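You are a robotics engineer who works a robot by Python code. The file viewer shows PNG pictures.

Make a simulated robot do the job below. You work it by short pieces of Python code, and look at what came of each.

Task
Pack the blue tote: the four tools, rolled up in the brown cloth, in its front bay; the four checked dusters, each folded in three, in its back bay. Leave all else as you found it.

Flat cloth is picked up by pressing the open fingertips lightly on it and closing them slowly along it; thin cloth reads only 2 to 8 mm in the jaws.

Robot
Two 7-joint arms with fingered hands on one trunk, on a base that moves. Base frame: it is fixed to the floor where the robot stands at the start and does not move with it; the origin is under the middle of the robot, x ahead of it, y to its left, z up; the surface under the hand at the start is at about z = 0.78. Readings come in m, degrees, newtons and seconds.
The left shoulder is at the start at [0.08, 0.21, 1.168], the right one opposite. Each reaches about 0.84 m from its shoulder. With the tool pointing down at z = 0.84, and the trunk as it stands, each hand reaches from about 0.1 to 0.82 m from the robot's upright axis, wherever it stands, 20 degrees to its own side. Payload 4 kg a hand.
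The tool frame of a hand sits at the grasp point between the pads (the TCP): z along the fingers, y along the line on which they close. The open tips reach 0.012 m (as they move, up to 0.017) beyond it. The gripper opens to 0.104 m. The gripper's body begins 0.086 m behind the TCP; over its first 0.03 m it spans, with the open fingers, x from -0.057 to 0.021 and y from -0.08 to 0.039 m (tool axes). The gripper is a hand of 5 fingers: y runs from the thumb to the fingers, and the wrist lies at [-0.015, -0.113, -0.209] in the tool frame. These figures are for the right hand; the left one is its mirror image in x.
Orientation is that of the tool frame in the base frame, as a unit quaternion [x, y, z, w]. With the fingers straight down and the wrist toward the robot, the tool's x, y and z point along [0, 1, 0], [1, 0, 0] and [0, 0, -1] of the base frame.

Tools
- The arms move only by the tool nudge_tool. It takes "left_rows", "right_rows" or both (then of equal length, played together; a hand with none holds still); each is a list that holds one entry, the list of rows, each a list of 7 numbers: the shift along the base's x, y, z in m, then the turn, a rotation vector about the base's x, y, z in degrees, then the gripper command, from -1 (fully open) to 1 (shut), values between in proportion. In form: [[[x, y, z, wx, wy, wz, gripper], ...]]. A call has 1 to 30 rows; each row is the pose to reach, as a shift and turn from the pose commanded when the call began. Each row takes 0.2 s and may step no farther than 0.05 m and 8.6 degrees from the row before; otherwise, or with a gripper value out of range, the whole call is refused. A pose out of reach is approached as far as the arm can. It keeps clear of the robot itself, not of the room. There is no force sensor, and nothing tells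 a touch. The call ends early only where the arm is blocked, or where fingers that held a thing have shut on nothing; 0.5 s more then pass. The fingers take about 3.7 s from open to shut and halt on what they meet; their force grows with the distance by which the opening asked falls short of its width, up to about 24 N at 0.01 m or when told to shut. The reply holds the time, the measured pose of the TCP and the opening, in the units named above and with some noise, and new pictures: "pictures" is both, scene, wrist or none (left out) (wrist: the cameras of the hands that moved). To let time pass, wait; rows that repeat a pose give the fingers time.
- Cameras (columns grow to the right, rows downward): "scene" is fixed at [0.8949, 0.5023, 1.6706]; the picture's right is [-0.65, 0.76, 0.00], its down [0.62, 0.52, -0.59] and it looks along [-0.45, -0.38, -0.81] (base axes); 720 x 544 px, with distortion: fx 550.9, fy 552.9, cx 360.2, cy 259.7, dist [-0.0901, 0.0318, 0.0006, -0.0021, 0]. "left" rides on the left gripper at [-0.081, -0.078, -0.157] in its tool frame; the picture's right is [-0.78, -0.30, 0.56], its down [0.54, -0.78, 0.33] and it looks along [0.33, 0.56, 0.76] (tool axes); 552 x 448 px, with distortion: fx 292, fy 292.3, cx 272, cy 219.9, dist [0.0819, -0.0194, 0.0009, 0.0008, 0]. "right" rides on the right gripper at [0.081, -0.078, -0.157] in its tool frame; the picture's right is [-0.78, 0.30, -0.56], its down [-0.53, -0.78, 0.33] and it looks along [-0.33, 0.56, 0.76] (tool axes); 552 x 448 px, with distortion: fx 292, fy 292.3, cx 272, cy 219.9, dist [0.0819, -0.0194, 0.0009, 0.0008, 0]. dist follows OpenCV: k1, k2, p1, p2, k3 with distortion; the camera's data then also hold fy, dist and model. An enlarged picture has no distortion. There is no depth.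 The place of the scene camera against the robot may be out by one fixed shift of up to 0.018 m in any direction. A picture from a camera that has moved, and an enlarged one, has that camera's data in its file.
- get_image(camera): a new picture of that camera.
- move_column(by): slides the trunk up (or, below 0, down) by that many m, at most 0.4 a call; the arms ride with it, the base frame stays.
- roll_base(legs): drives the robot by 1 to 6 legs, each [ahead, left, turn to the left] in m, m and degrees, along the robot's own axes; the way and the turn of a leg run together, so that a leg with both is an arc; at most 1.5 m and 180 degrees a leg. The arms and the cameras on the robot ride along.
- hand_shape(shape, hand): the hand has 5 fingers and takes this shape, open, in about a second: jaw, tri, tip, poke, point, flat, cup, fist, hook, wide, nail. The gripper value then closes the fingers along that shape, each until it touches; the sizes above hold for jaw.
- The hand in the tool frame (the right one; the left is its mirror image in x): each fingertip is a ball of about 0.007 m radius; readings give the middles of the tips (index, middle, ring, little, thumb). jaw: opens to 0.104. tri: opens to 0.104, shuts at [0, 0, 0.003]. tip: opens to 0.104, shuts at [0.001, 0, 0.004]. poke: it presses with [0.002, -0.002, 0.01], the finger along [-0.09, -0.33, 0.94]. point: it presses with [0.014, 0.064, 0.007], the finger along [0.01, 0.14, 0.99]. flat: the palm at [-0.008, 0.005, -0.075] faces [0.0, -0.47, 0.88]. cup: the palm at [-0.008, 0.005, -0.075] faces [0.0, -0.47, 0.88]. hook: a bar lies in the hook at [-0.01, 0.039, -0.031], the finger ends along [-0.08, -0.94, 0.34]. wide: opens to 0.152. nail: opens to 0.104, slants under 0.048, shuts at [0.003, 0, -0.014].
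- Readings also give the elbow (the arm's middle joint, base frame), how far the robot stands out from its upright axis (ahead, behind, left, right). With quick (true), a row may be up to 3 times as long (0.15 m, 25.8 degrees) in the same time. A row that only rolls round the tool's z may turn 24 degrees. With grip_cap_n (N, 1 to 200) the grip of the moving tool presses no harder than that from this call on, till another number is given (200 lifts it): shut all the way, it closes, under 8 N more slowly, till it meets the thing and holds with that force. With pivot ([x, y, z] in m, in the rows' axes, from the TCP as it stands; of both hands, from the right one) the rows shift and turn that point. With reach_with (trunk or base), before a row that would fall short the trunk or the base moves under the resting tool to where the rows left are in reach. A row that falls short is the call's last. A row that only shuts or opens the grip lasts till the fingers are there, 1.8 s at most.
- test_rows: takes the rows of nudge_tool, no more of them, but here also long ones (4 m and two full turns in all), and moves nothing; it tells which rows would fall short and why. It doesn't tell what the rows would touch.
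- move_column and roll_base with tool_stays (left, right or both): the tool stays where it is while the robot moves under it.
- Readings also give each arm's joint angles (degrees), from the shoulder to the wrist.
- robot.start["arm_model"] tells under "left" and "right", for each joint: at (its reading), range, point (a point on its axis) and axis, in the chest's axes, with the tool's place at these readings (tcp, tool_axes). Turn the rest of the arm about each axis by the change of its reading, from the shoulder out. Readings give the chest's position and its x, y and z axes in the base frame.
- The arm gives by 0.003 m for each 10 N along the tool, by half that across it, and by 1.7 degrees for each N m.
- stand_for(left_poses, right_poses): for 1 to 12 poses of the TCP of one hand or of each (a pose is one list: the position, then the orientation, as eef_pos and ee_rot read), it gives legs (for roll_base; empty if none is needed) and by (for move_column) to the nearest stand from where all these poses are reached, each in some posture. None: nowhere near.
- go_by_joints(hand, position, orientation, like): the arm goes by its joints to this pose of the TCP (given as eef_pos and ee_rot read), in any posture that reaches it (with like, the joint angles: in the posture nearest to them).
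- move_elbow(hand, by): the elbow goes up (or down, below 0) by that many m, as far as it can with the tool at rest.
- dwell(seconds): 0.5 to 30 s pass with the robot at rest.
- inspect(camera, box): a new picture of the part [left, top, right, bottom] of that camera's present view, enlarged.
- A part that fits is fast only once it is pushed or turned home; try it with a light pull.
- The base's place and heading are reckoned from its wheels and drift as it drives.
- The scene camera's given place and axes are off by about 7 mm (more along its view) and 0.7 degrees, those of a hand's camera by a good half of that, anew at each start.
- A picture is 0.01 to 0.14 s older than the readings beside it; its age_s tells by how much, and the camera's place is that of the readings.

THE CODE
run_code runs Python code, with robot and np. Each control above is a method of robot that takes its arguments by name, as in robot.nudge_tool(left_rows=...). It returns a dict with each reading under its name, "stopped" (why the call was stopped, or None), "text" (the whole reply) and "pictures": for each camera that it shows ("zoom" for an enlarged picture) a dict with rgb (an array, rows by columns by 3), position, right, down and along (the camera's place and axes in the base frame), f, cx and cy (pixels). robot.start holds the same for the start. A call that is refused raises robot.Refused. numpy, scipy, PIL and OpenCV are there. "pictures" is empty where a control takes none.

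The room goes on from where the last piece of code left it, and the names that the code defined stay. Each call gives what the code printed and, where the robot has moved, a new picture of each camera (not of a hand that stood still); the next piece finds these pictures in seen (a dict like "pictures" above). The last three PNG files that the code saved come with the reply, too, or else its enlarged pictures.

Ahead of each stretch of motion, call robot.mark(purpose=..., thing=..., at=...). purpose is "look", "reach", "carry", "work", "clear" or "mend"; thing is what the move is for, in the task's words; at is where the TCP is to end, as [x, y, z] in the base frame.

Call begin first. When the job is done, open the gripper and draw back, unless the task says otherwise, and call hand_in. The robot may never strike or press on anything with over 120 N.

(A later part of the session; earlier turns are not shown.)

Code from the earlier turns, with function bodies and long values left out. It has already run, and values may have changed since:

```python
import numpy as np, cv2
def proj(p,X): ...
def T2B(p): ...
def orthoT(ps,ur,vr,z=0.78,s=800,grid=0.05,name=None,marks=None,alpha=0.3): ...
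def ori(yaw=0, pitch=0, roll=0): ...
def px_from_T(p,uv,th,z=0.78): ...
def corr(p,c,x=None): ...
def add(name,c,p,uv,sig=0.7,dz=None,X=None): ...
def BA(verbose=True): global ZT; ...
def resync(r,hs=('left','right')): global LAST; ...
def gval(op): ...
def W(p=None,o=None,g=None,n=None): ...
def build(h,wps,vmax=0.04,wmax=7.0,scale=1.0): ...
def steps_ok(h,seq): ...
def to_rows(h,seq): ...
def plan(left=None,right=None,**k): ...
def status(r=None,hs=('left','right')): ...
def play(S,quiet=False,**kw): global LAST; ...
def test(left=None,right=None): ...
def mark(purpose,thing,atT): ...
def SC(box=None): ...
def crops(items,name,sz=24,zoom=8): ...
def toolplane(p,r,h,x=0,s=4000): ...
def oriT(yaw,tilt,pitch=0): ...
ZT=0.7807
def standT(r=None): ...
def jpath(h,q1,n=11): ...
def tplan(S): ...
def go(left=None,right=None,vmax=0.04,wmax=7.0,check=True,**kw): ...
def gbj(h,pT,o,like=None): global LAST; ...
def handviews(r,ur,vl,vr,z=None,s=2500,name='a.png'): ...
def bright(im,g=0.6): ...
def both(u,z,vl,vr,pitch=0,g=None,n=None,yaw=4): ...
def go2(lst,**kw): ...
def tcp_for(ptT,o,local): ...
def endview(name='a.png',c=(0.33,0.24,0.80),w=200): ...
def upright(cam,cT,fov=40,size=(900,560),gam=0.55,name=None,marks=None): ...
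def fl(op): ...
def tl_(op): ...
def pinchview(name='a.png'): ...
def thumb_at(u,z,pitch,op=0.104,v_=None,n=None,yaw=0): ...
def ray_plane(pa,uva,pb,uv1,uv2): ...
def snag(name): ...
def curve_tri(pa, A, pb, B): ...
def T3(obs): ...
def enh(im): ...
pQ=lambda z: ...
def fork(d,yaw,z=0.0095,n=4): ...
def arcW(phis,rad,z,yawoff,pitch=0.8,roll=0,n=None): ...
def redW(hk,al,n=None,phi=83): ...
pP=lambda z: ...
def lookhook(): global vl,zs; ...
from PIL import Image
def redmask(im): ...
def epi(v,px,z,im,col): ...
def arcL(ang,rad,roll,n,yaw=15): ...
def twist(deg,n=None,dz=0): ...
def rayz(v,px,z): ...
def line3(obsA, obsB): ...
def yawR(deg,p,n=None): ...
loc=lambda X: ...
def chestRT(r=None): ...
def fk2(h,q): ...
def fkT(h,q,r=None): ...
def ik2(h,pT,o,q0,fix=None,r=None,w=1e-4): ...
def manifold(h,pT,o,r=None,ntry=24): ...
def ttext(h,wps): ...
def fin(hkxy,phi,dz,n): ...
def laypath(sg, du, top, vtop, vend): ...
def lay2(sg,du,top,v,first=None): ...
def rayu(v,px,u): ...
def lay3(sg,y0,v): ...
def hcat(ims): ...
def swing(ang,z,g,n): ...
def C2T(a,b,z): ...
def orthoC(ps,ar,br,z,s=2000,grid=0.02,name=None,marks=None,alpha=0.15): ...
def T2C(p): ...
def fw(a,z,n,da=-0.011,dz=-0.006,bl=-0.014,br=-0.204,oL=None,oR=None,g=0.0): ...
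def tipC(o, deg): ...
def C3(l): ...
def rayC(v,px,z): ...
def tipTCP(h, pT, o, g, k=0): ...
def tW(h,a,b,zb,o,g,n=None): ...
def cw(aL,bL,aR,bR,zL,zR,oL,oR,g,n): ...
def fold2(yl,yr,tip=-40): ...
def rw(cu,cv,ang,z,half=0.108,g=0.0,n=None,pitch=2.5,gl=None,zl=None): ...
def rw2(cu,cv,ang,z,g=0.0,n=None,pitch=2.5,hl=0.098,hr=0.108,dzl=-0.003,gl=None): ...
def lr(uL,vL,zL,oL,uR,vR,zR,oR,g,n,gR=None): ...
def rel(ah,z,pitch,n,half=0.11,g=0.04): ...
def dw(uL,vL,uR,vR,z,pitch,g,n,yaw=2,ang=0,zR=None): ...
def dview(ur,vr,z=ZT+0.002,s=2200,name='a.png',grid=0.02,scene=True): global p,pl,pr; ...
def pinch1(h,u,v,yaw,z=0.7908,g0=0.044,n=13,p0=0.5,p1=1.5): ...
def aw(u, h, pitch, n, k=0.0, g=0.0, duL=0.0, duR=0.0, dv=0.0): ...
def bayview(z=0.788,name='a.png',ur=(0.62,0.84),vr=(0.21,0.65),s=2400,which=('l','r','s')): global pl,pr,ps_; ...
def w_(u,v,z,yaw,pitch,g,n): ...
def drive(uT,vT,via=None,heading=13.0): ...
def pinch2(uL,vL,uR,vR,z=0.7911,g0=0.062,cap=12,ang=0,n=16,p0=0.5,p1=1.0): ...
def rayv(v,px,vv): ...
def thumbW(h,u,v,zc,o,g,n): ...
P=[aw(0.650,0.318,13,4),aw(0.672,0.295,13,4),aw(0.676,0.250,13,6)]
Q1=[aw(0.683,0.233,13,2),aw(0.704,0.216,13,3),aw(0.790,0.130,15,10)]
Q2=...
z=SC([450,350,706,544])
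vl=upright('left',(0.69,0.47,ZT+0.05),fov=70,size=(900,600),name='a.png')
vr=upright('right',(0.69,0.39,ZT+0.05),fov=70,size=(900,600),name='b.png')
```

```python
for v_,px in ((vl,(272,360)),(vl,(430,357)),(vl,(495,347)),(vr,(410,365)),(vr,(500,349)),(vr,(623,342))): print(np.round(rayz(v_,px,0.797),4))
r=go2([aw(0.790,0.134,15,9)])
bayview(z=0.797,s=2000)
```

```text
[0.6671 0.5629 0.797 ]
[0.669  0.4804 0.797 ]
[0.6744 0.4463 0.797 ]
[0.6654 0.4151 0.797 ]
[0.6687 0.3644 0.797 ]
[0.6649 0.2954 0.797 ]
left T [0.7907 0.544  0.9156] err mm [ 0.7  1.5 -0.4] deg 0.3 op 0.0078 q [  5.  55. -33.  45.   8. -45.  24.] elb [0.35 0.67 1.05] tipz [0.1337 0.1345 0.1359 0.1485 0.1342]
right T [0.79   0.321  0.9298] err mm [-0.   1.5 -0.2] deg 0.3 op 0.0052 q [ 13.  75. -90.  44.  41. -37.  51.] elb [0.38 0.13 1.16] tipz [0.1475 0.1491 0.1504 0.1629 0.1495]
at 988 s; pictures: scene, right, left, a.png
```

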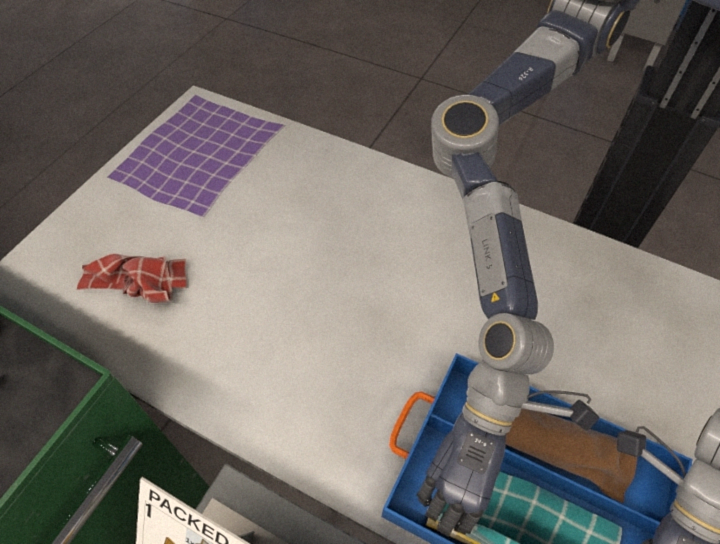

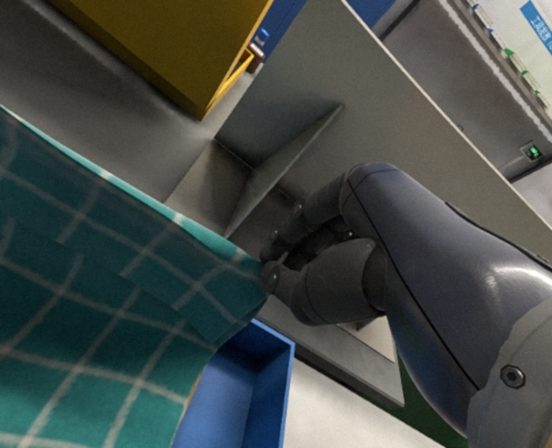

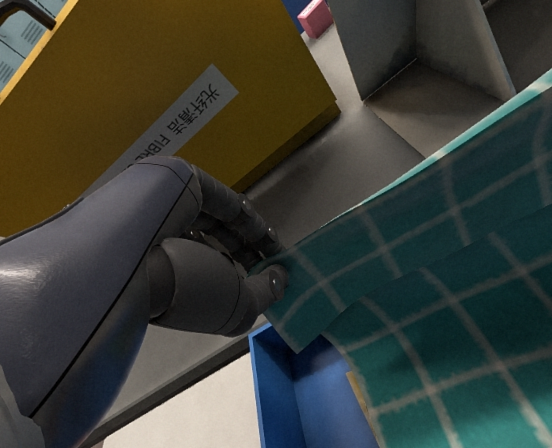

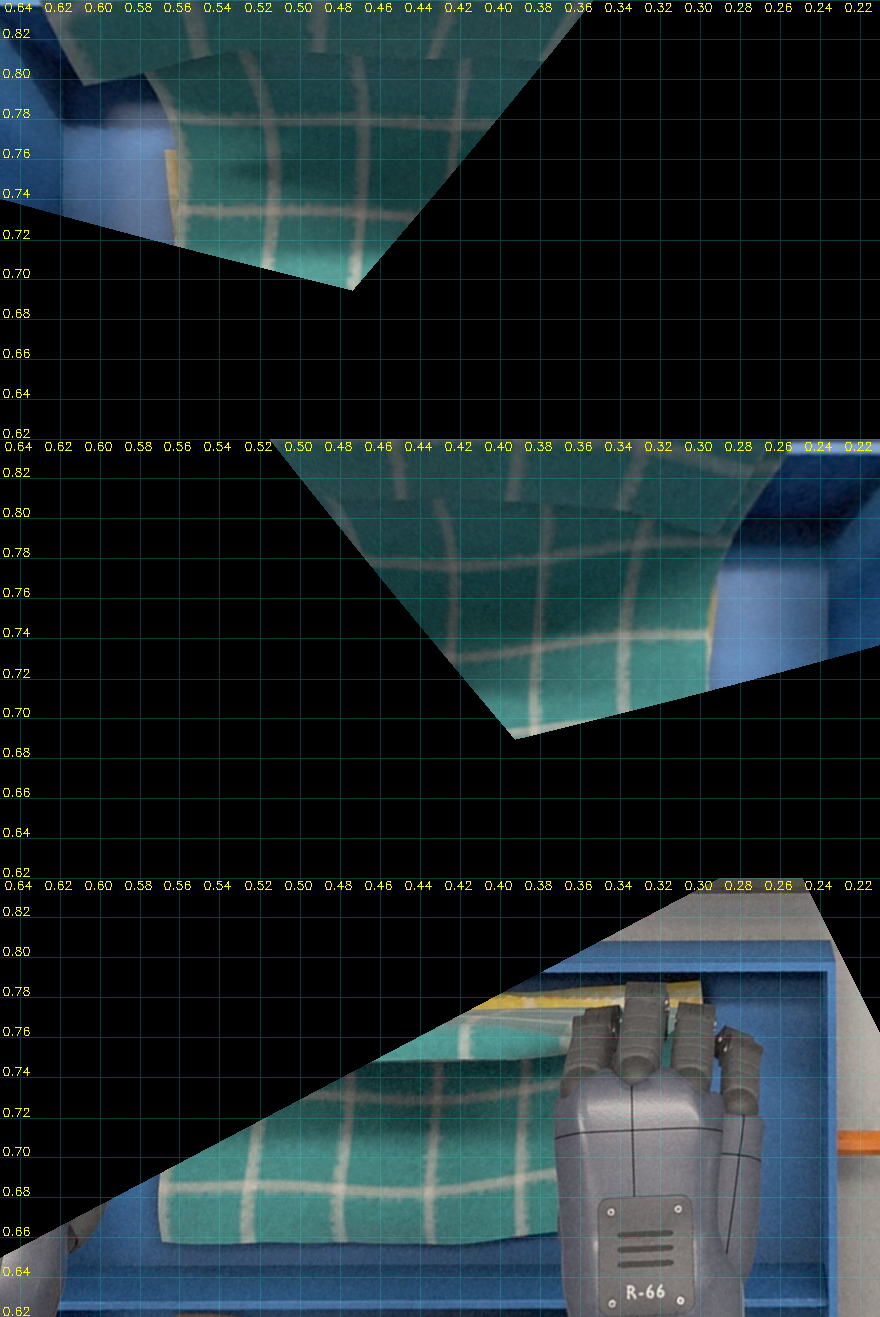

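```python
Q2=[aw(0.788,0.114,14,3),aw(0.778,0.100,13,2,k=0.05),aw(0.728,0.062,4,6,k=0.4),aw(0.686,0.036,-6,5,k=0.85),
    (W((0.681,0.5425,0.819),ori(-2,-9),0.0,3),W((0.677,0.3195,0.823),ori(2,-12),0.0,3))]
print(ttext('left',[a for a,b in Q2]),ttext('right',[b for a,b in Q2]))
mark('work','teal duster: fold the other two thirds over',Q2[-1][0]['p'])
r=go2(Q2)
z=SC([420,380,680,544]); Image.fromarray(z['rgb']).save('c.png')
vl=upright('left',(0.71,0.47,ZT+0.025),fov=75,size=(900,600),name='a.png')
vr=upright('right',(0.71,0.39,ZT+0.025),fov=75,size=(900,600),name='b.png')
```

```text
(19, 'every row is in reach') (19, 'every row is in reach')
left T [0.682  0.5441 0.8187] err mm [ 1.   1.6 -0.3] deg 0.2 op 0.0078 q [  6.  48. -34.  49.  15. -64.  20.] elb [0.32 0.67 1.02] tipz [0.0326 0.0341 0.0367 0.0484 0.0387]
right T [0.677  0.3217 0.8233] err mm [0.  2.2 0.3] deg 0.3 op 0.0052 q [ 13.  69. -91.  44.  60. -53.  37.] elb [0.37 0.14 1.13] tipz [0.0365 0.0394 0.0416 0.0532 0.0435]
at 993 s; pictures: scene, right, left, c.png, a.png, b.png
```

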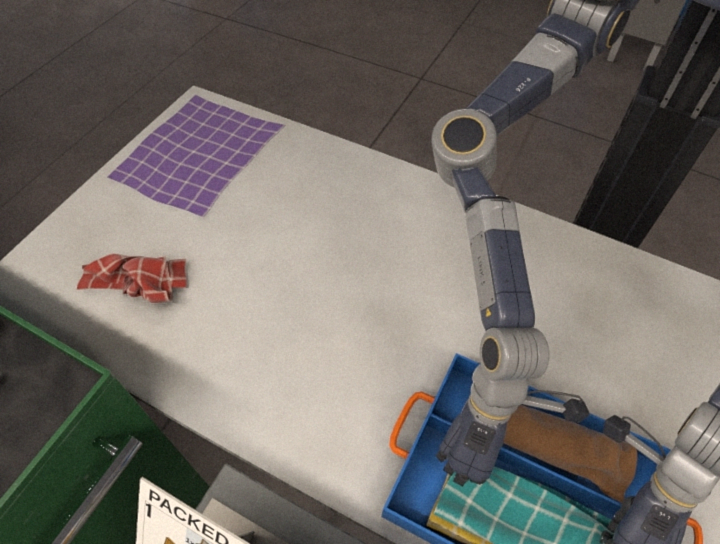

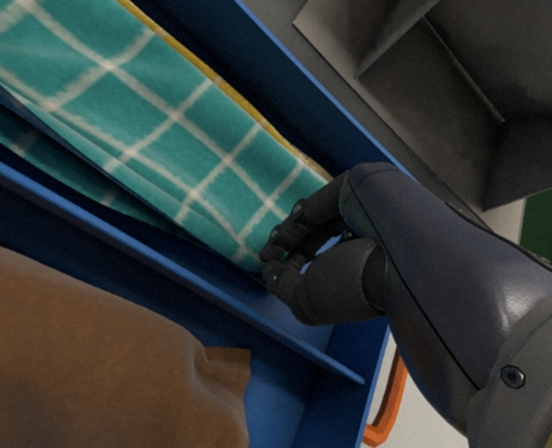

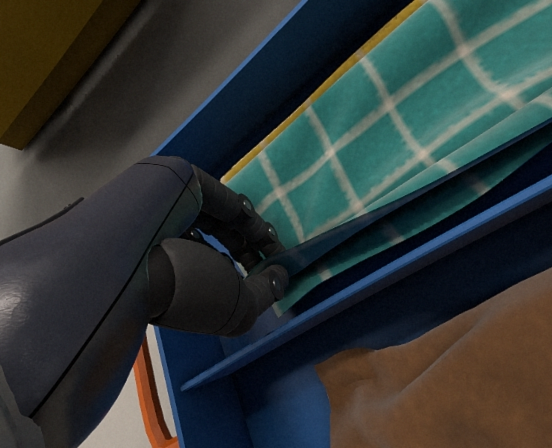

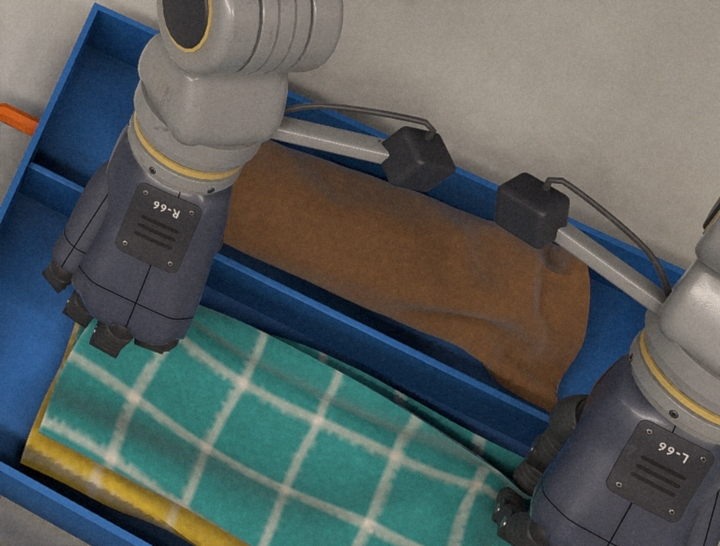

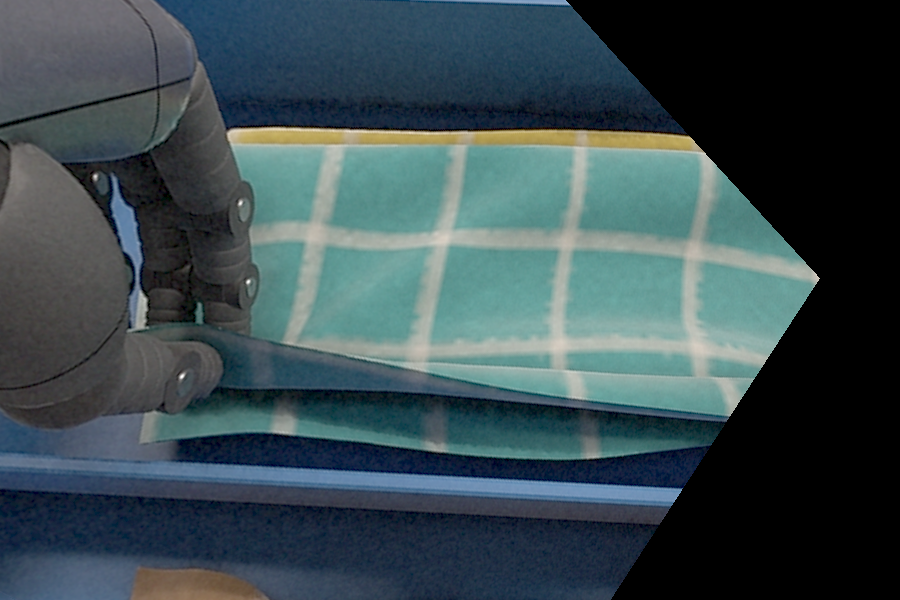

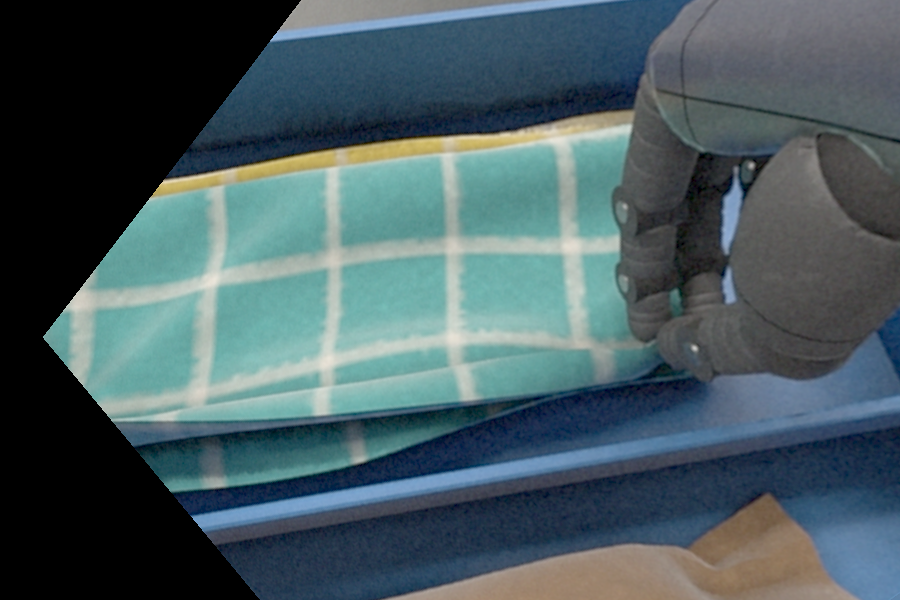

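```python
L_=[w_(0.684,0.5415,0.821,-2,-9,0.020,4),w_(0.676,0.543,0.833,-2,-9,0.020,3),w_(0.668,0.546,0.858,-2,-4,0.022,3),w_(0.66,0.546,0.91,-2,4,0.034,4)]
R_=[w_(0.681,0.3205,0.826,2,-12,0.018,4),w_(0.677,0.319,0.838,2,-11,0.020,3),w_(0.670,0.316,0.860,2,-5,0.022,3),w_(0.66,0.314,0.91,2,4,0.034,4)]
mark('clear','teal duster: let go',L_[-1]['p'])
r=go(left=L_,right=R_)
bayview(z=0.803,s=2000)
vl=upright('left',(0.72,0.47,ZT+0.02),fov=70,size=(900,600),name='b.png')
vr=upright('right',(0.72,0.39,ZT+0.02),fov=70,size=(900,600),name='c.png')
```

```text
left T [0.6604 0.5471 0.9097] err mm [ 0.4  1.1 -0.3] deg 0.3 op 0.0352 q [ 13.  39. -35.  77.   7. -72.  23.] elb [0.28 0.69 0.99] tipz [0.1263 0.1259 0.1308 0.1426 0.1246]
right T [0.6597 0.3156 0.9107] err mm [-0.3  1.6  0.7] deg 0.4 op 0.0348 q [ 29.  74. -95.  76.  40. -55.  60.] elb [0.34 0.06 1.15] tipz [0.1273 0.1285 0.132  0.1443 0.1252]
at 996 s; pictures: scene, right, left, a.png, b.png, c.png
```

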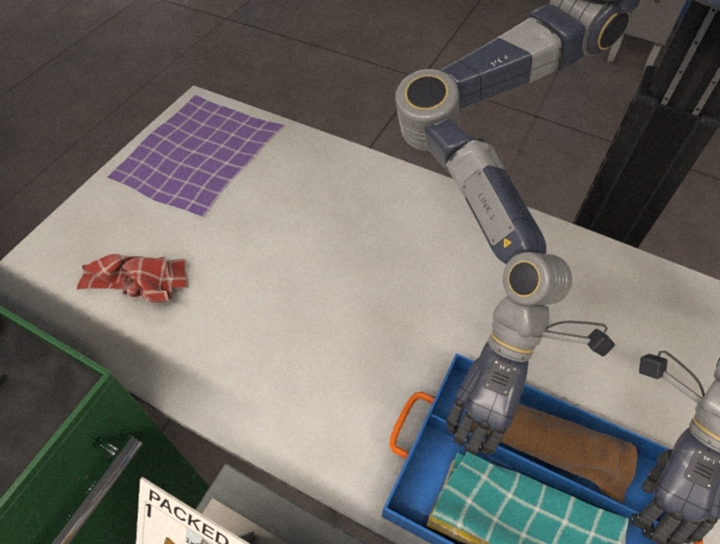

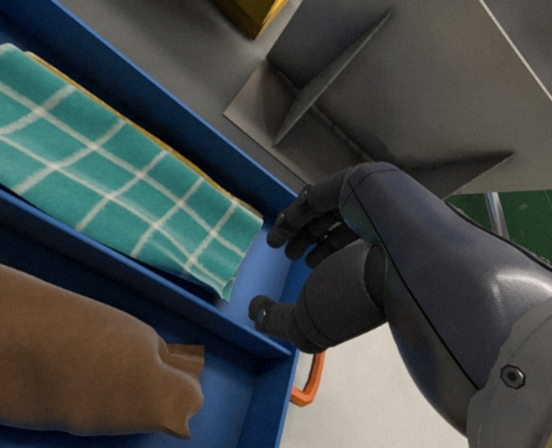

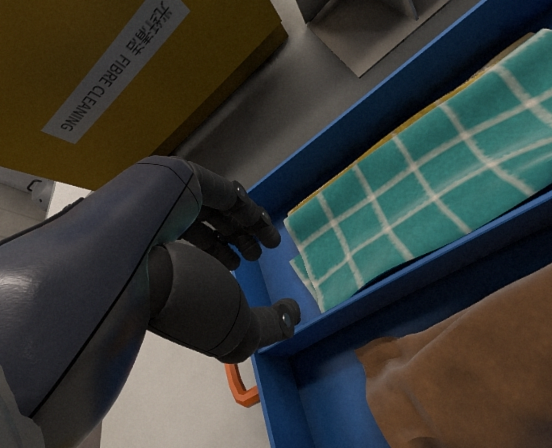

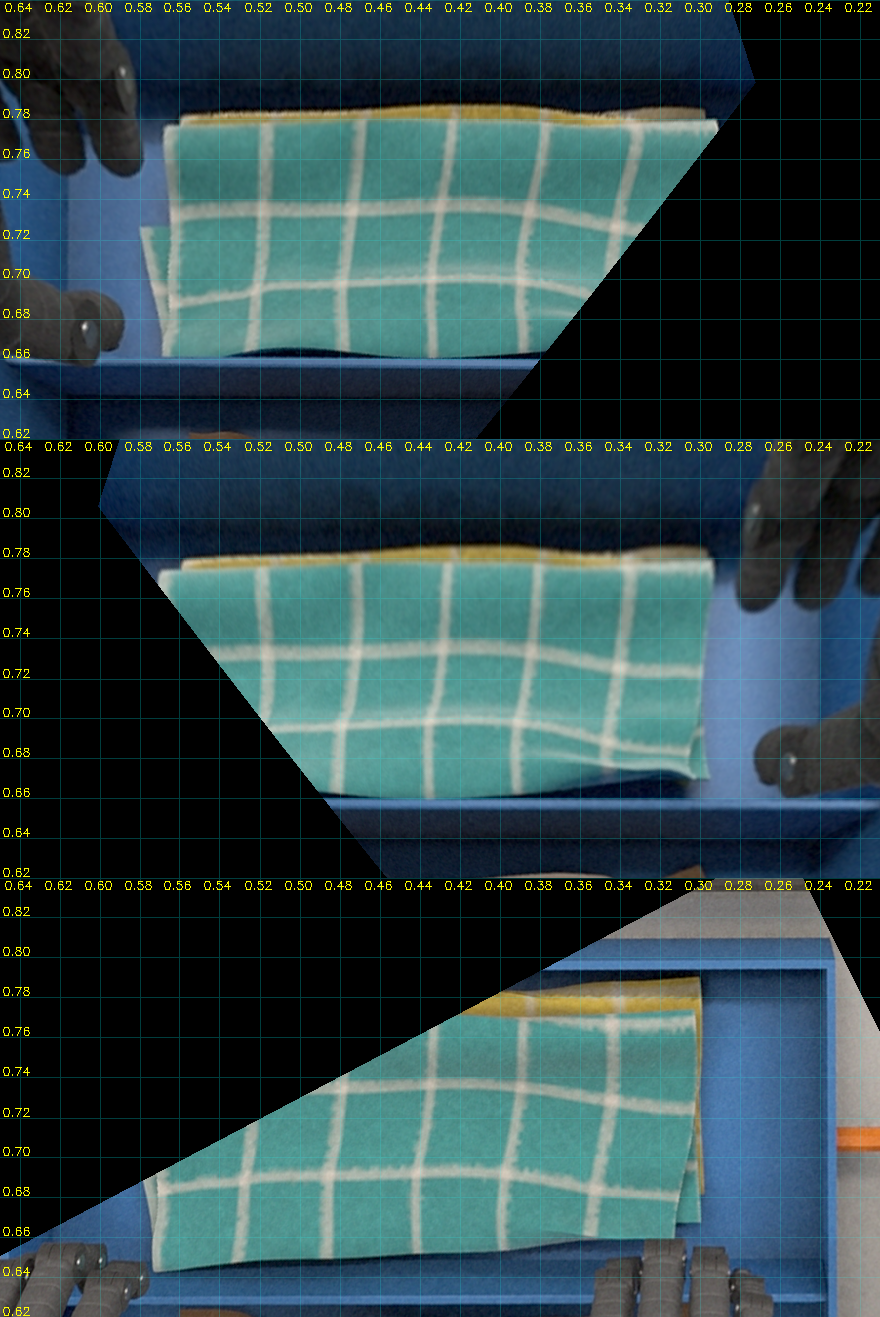

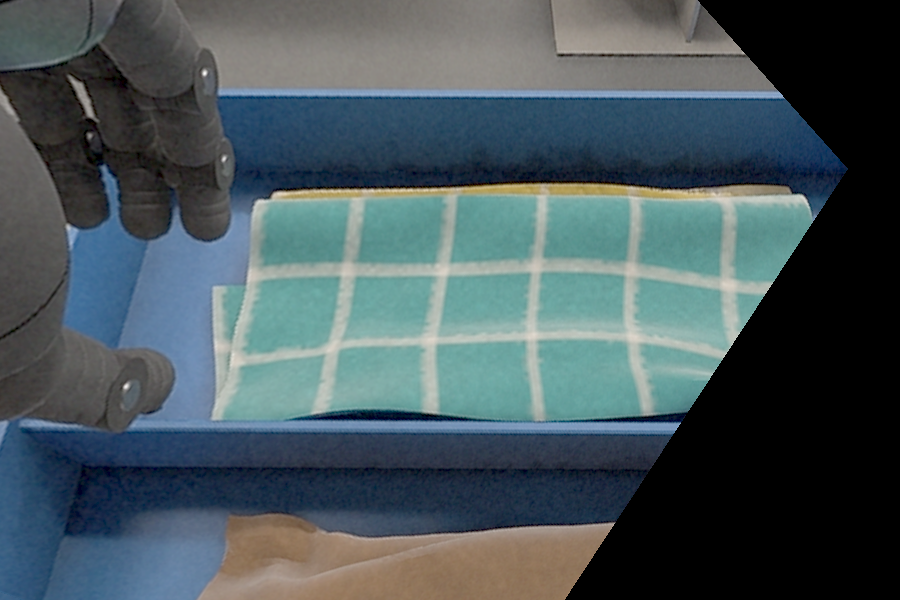

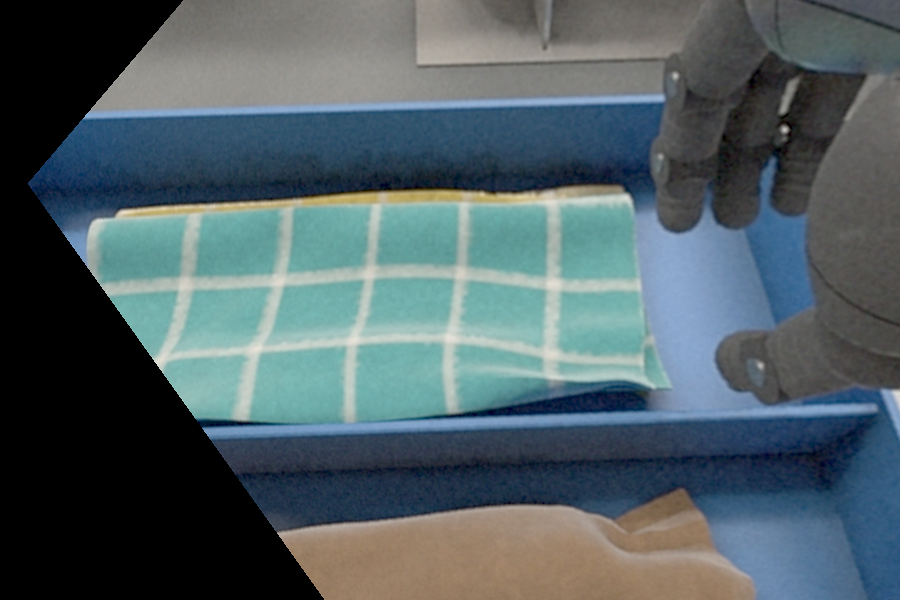

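```python
mark('reach','purple duster',(0.235,-0.40,ZT+0.07))
r=drive(-0.185,-0.508,via=(-0.17,-0.2))
P=[dw(0.232,-0.398,0.234,-0.622,ZT+0.07,1.5,0.036,10)]
r=go2(P)
dview((0.08,0.48),(-0.68,-0.34),s=2200,scene=False)
```

```text
left T [ 0.4462 -0.3872  0.9101] err mm [0. 0. 0.] deg 0.0 op 0.0352 q [ 13.  39. -35.  78.   7. -72.  23.] elb [ 0.07 -0.25  0.99] tipz [0.1268 0.1263 0.1312 0.1429 0.125 ]
right T [ 0.449  -0.6187  0.9105] err mm [0. 0. 0.] deg 0.0 op 0.0348 q [ 29.  74. -95.  76.  40. -55.  59.] elb [ 0.13 -0.87  1.15] tipz [0.127  0.1283 0.1319 0.1442 0.1251]
None [-0.1809 -0.5059] [-0.0646, -0.5358, 12.5]
left T [ 0.2313 -0.3978  0.8498] err mm [-0.7  0.2 -0.9] deg 0.2 op 0.037 q [ 22.  -7. -39. 114. -14. -71.  14.] elb [-0.16 -0.3   0.94] tipz [0.0666 0.0658 0.0696 0.0817 0.0656]
right T [ 0.2339 -0.6216  0.8516] err mm [-0.1  0.4  0.9] deg 0.3 op 0.037 q [  50.   60. -118.  114.   12.  -72.   82.] elb [ 0.05 -0.93  1.09] tipz [0.068  0.0681 0.0718 0.0835 0.0669]
at 1005 s; pictures: scene, right, left, a.png
```

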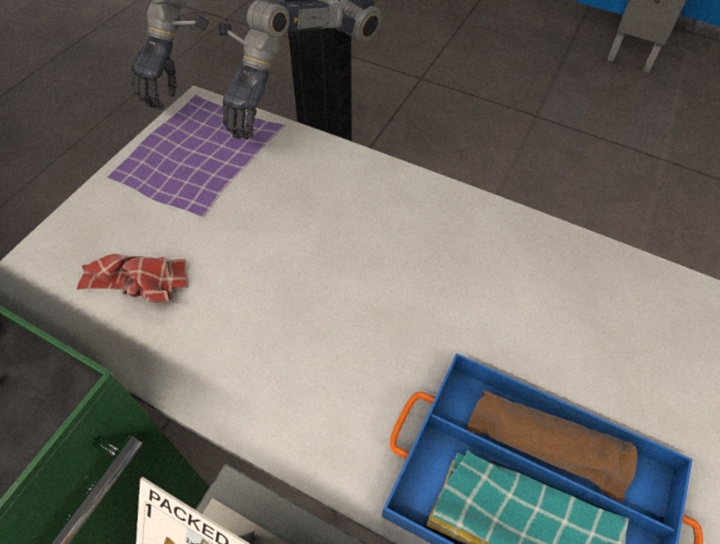

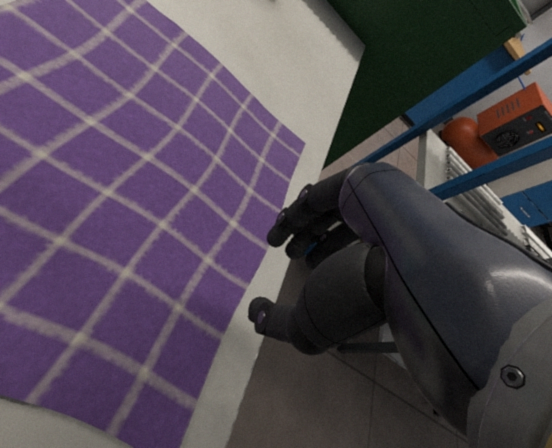

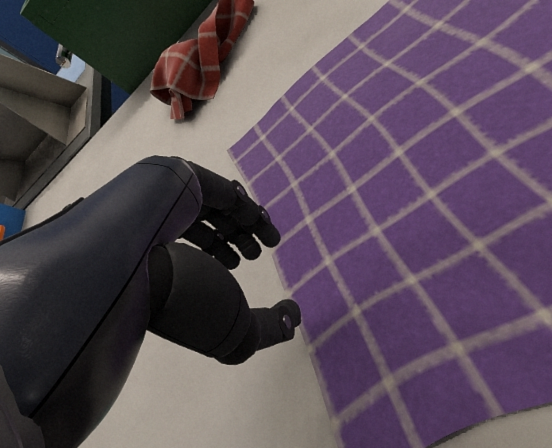

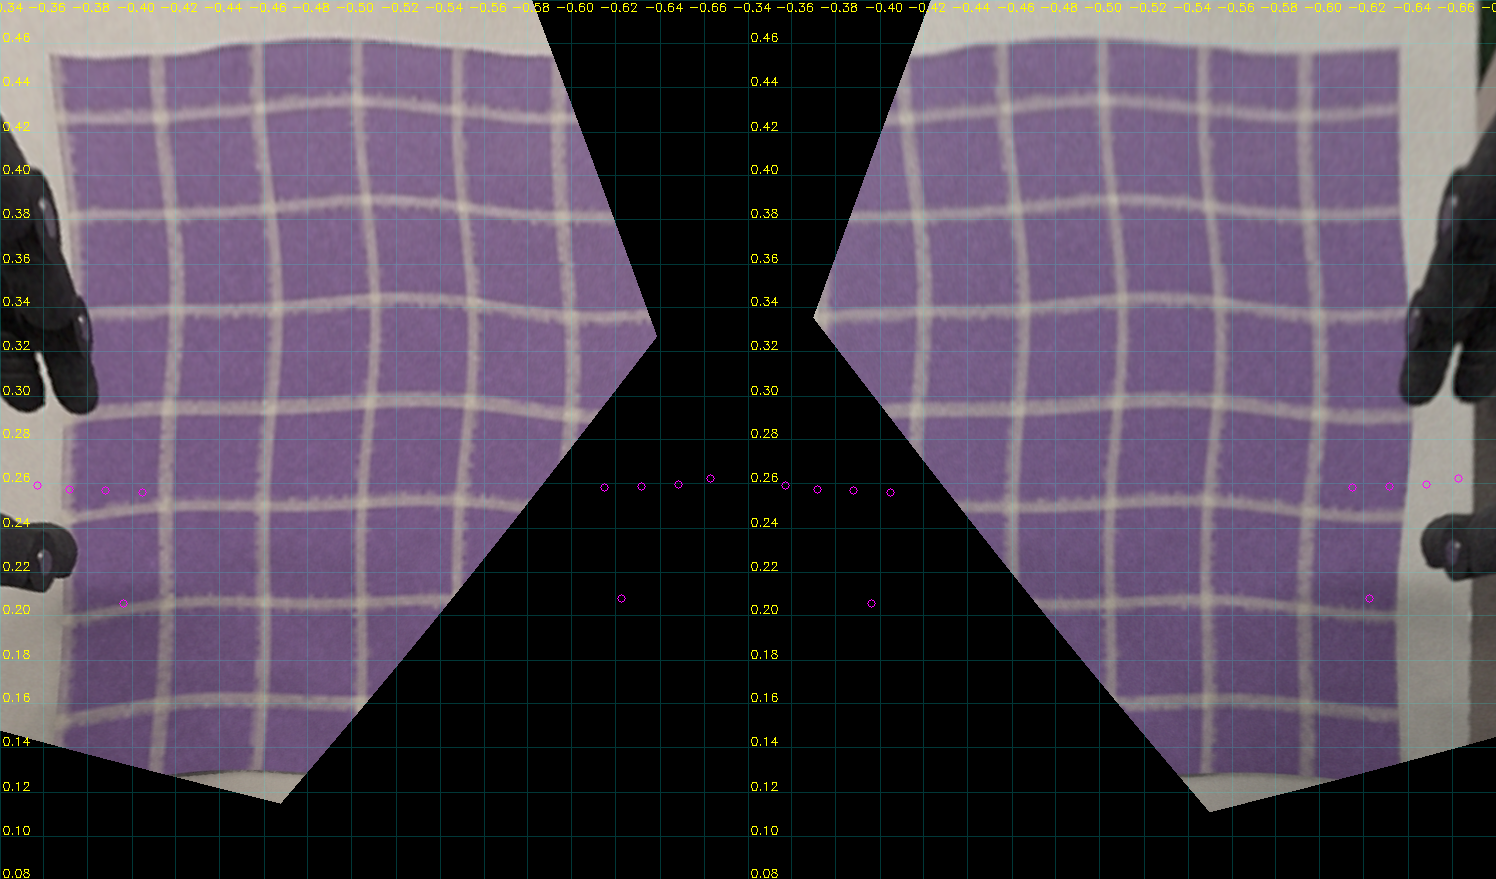

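```python
mark('reach','purple duster: pinch the fold line',(0.230,-0.393,0.7914))
r=pinch2(0.230,-0.393,0.230,-0.613,z=0.7914,g0=0.037,n=12,p0=1.2,p1=2.8)
pinchview('b.png')
dview((0.10,0.48),(-0.68,-0.34),s=2200,scene=False)
for h in ('left','right'): print(np.round(r[h+'_fingertips'],4).tolist())
```

```text
left T [ 0.2293 -0.393   0.7925] err mm [-0.7 -0.   1.1] deg 0.2 op 0.007 q [ 22. -13. -34. 106. -15. -56.  12.] elb [-0.18 -0.32  0.95] tipz [0.0084 0.0088 0.0119 0.0244 0.0103]
right T [ 0.23   -0.613   0.7923] err mm [0.  0.  0.9] deg 0.4 op 0.0063 q [  50.   53. -124.  105.    2.  -66.   86.] elb [ 0.04 -0.92  1.07] tipz [0.0085 0.0089 0.0122 0.0241 0.0102]
[[-0.0048, 0.0096, 0.0038], [0.0117, 0.0089, 0.0034], [0.0281, 0.0054, 0.0002], [0.0422, 0.0064, -0.0123], [-0.0009, -0.0042, 0.0013]]
[[0.006, 0.0095, 0.0035], [-0.0108, 0.0089, 0.0031], [-0.0284, 0.0053, -0.0003], [-0.0429, 0.0075, -0.0122], [0.0024, -0.0039, 0.0012]]
at 1010 s; pictures: scene, right, left, b.png, a.png
```

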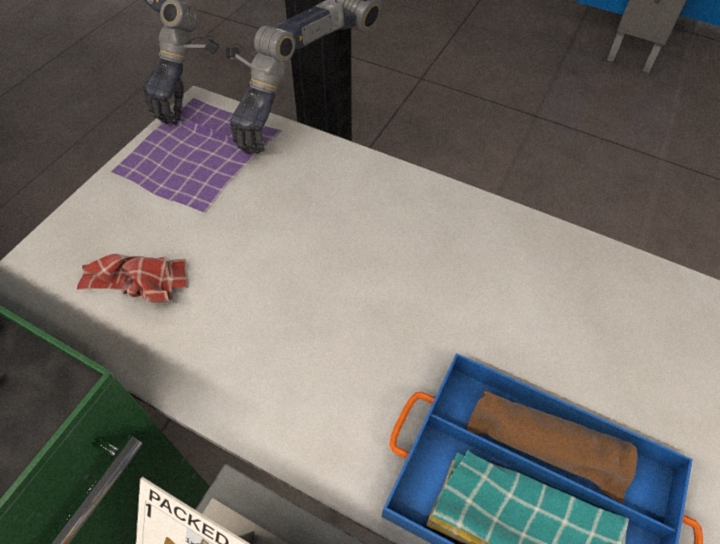

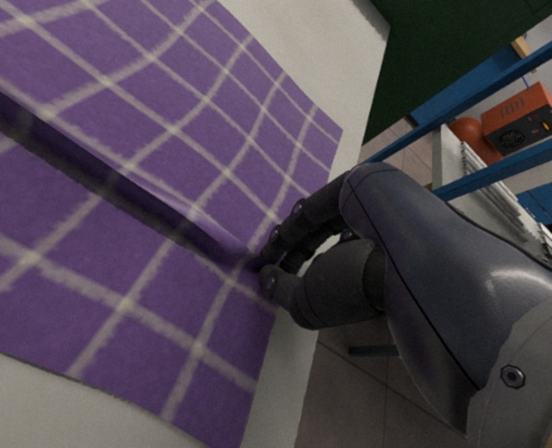

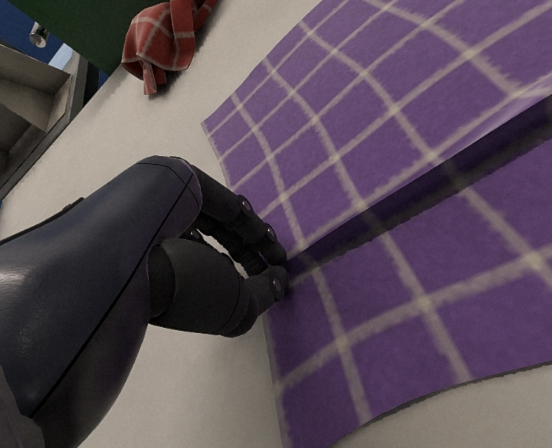

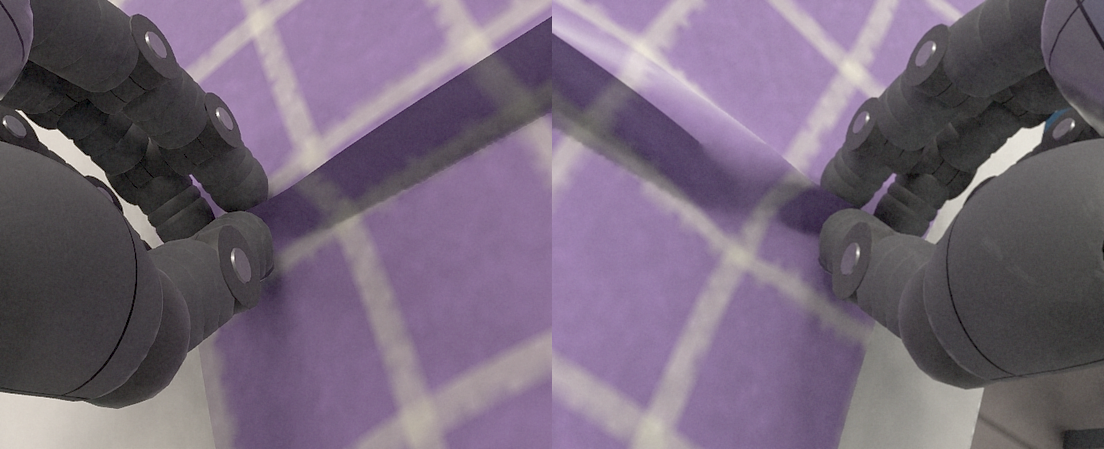

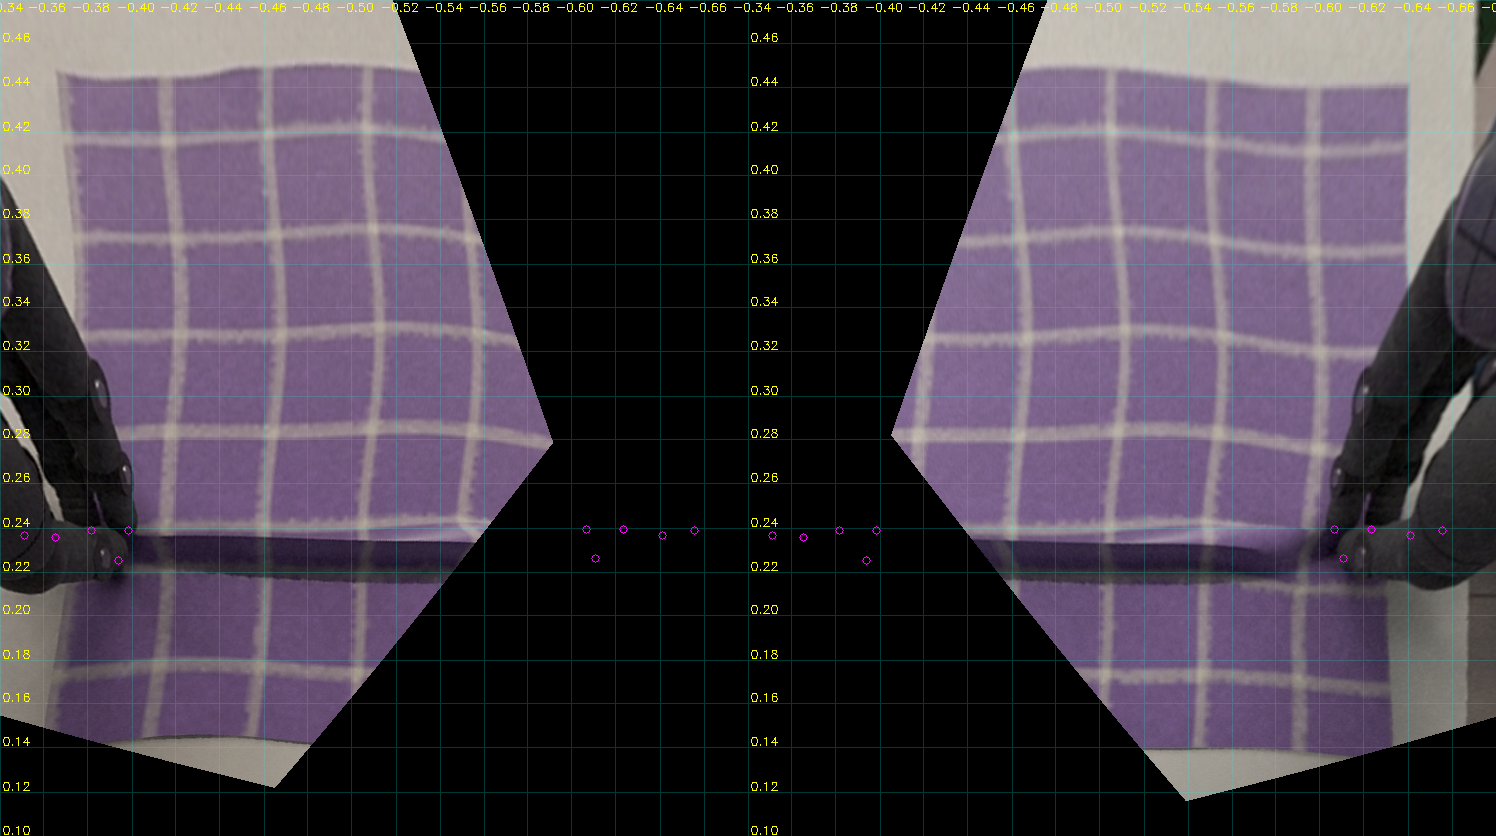

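```python
mark('carry','purple duster',(0.405,-0.393,ZT+0.32))
P=[dw(0.232,-0.393,0.232,-0.613,ZT+0.03,2.5,0.0,3),dw(0.26,-0.393,0.26,-0.613,ZT+0.085,3,0.0,4),
   dw(0.33,-0.393,0.33,-0.613,ZT+0.165,6,0.0,6),dw(0.395,-0.392,0.395,-0.614,ZT+0.24,9,0.0,6),dw(0.405,-0.392,0.405,-0.614,ZT+0.325,13,0.0,8)]
r=go2(P)
vl=upright('left',(0.405,-0.47,ZT+0.21),fov=80,size=(900,700),name='a.png')
vr=upright('right',(0.405,-0.535,ZT+0.21),fov=80,size=(900,700),name='b.png')
p=SC(); c=np.array(proj(p,T2B((0.405,-0.5,ZT+0.2)))).ravel()
z=SC([int(c[0]-100),int(max(0,c[1]-80)),int(c[0]+100),int(max(0,c[1]-80)+151)]); Image.fromarray(bright(z['rgb'],0.8)).save('c.png')
```

```text
left T [ 0.4047 -0.3917  1.1048] err mm [-0.3  0.3 -0.9] deg 0.3 op 0.0063 q [ 11.  53. -30.  99.  10. -97.  24.] elb [ 0.12 -0.24  1.04] tipz [0.3225 0.3226 0.3249 0.3374 0.3219]
right T [ 0.4056 -0.6129  1.1051] err mm [ 0.6  1.1 -0.6] deg 0.2 op 0.0063 q [ 34.  88. -78.  98.  46. -77.  61.] elb [ 0.13 -0.9   1.22] tipz [0.3231 0.3234 0.3259 0.338  0.3227]
at 1017 s; pictures: scene, right, left, a.png, b.png, c.png
```

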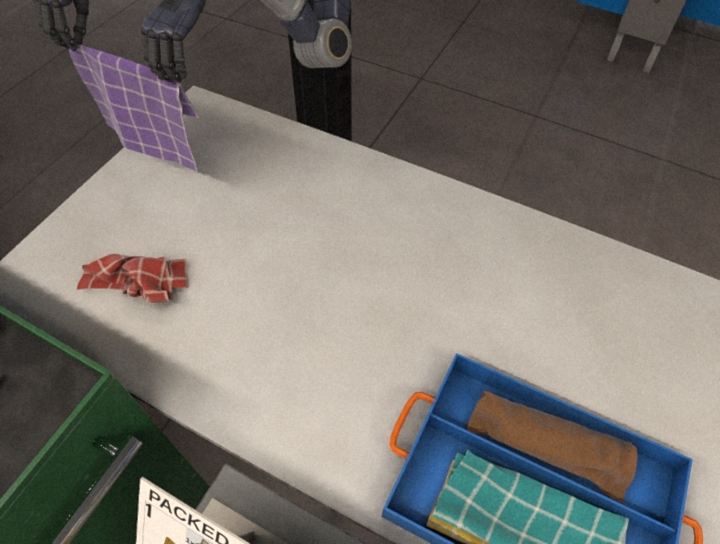

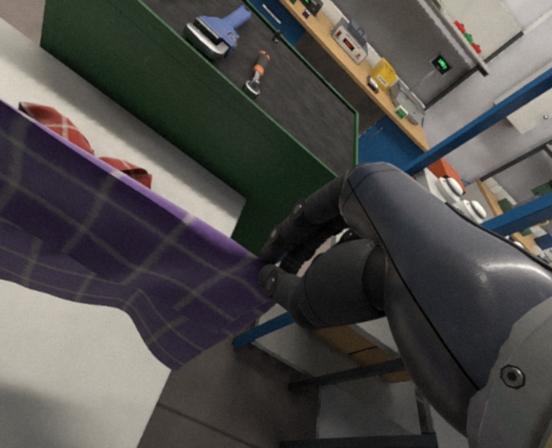

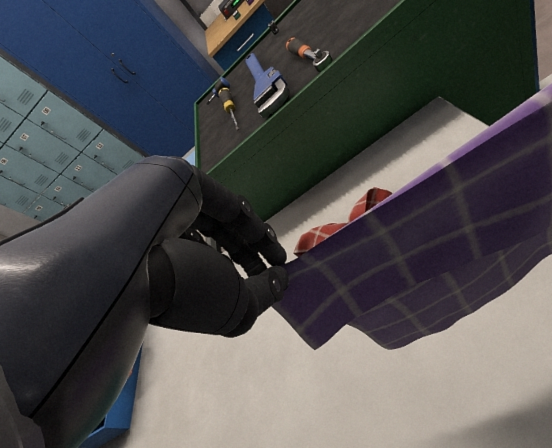

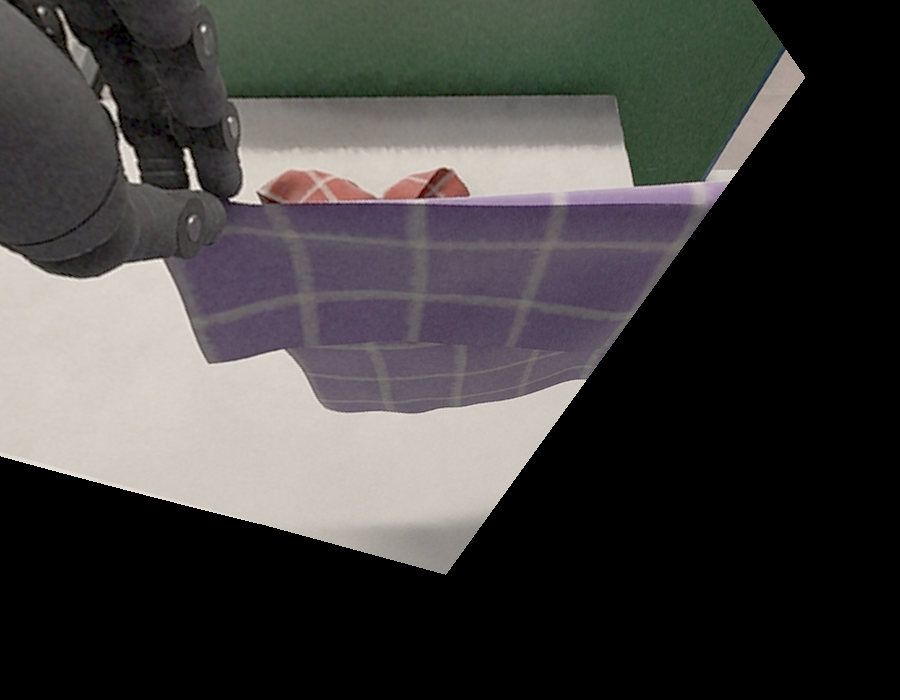

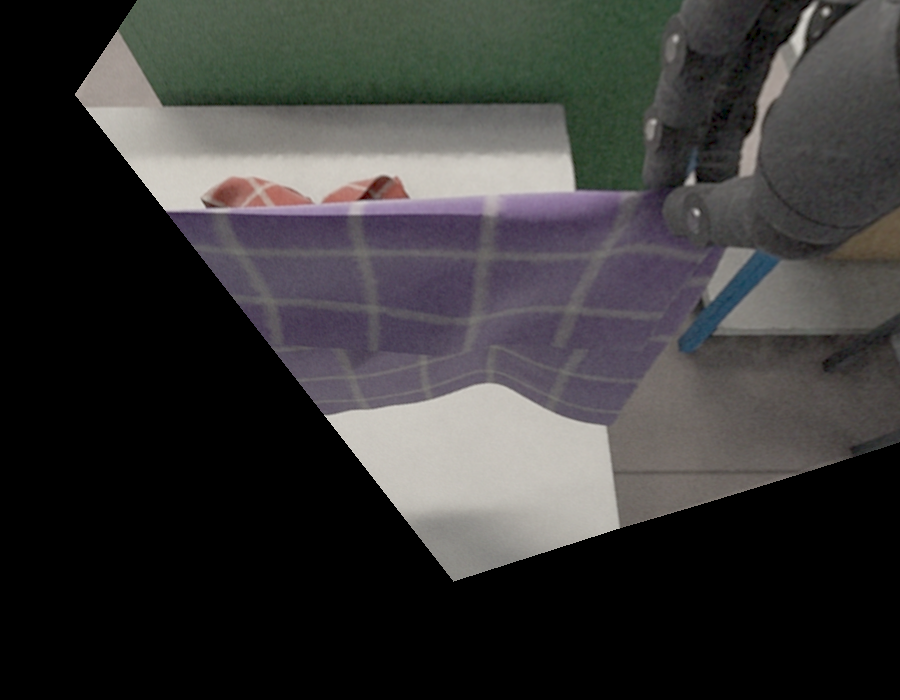

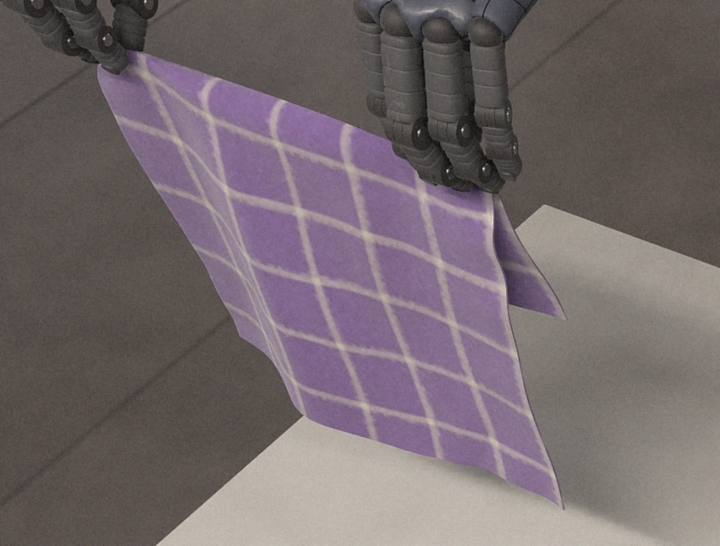

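```python
print('L bottom',T3([(vl,(325,408)),(z,(563,509))]))
print('R bottom',T3([(vr,(612,425)),(z,(241,337))]))
print('short L',T3([(vl,(210,362)),(z,(566,319))]))
print('apex',T3([(vl,(560,197)),(vr,(358,205))]), 'short mid',T3([(vl,(513,345)),(vr,(373,347))]))
mark('carry','purple duster: to the back bay',(0.61,0.54,ZT+0.325))
r=drive(0.025,0.428,via=(-0.17,-0.2))
pl=corr(robot.get_image(camera='left')['pictures']['left'],'left'); pr=corr(robot.get_image(camera='right')['pictures']['right'],'right')
A=orthoT([pl],(0.48,0.70),(0.5,0.70),z=0.842,s=3000,grid=0.02,alpha=0.15); B=orthoT([pr],(0.48,0.70),(0.16,0.36),z=0.842,s=3000,grid=0.02,alpha=0.15)
Image.fromarray(bright(np.hstack([A,B]),0.7)).save('a.png')
```

```text
L bottom (array([ 0.4159, -0.3832,  0.0949]), array([0.0017, 0.0017]))
R bottom (array([ 0.3973, -0.6482,  0.105 ]), array([0.0021, 0.0021]))
short L (array([ 0.3937, -0.3602,  0.23  ]), array([0.001, 0.001]))
apex (array([ 0.4059, -0.5047,  0.3221]), array([0.0004, 0.0004])) short mid (array([ 0.3961, -0.4986,  0.2334]), array([0., 0.]))
left T [0.604  0.5475 1.1053] err mm [0. 0. 0.] deg 0.0 op 0.0063 q [ 11.  53. -30.  99.  10. -97.  24.] elb [0.32 0.7  1.04] tipz [0.3231 0.3232 0.3255 0.338  0.3224]
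right T [0.6057 0.3263 1.1053] err mm [0. 0. 0.] deg 0.0 op 0.0063 q [ 34.  88. -78.  98.  46. -77.  61.] elb [0.33 0.04 1.22] tipz [0.3233 0.3236 0.3261 0.3382 0.3229]
None [0.0183 0.4307] [-0.0806, 0.4236, 12.9]
at 1023 s; pictures: scene, right, left, a.png
```

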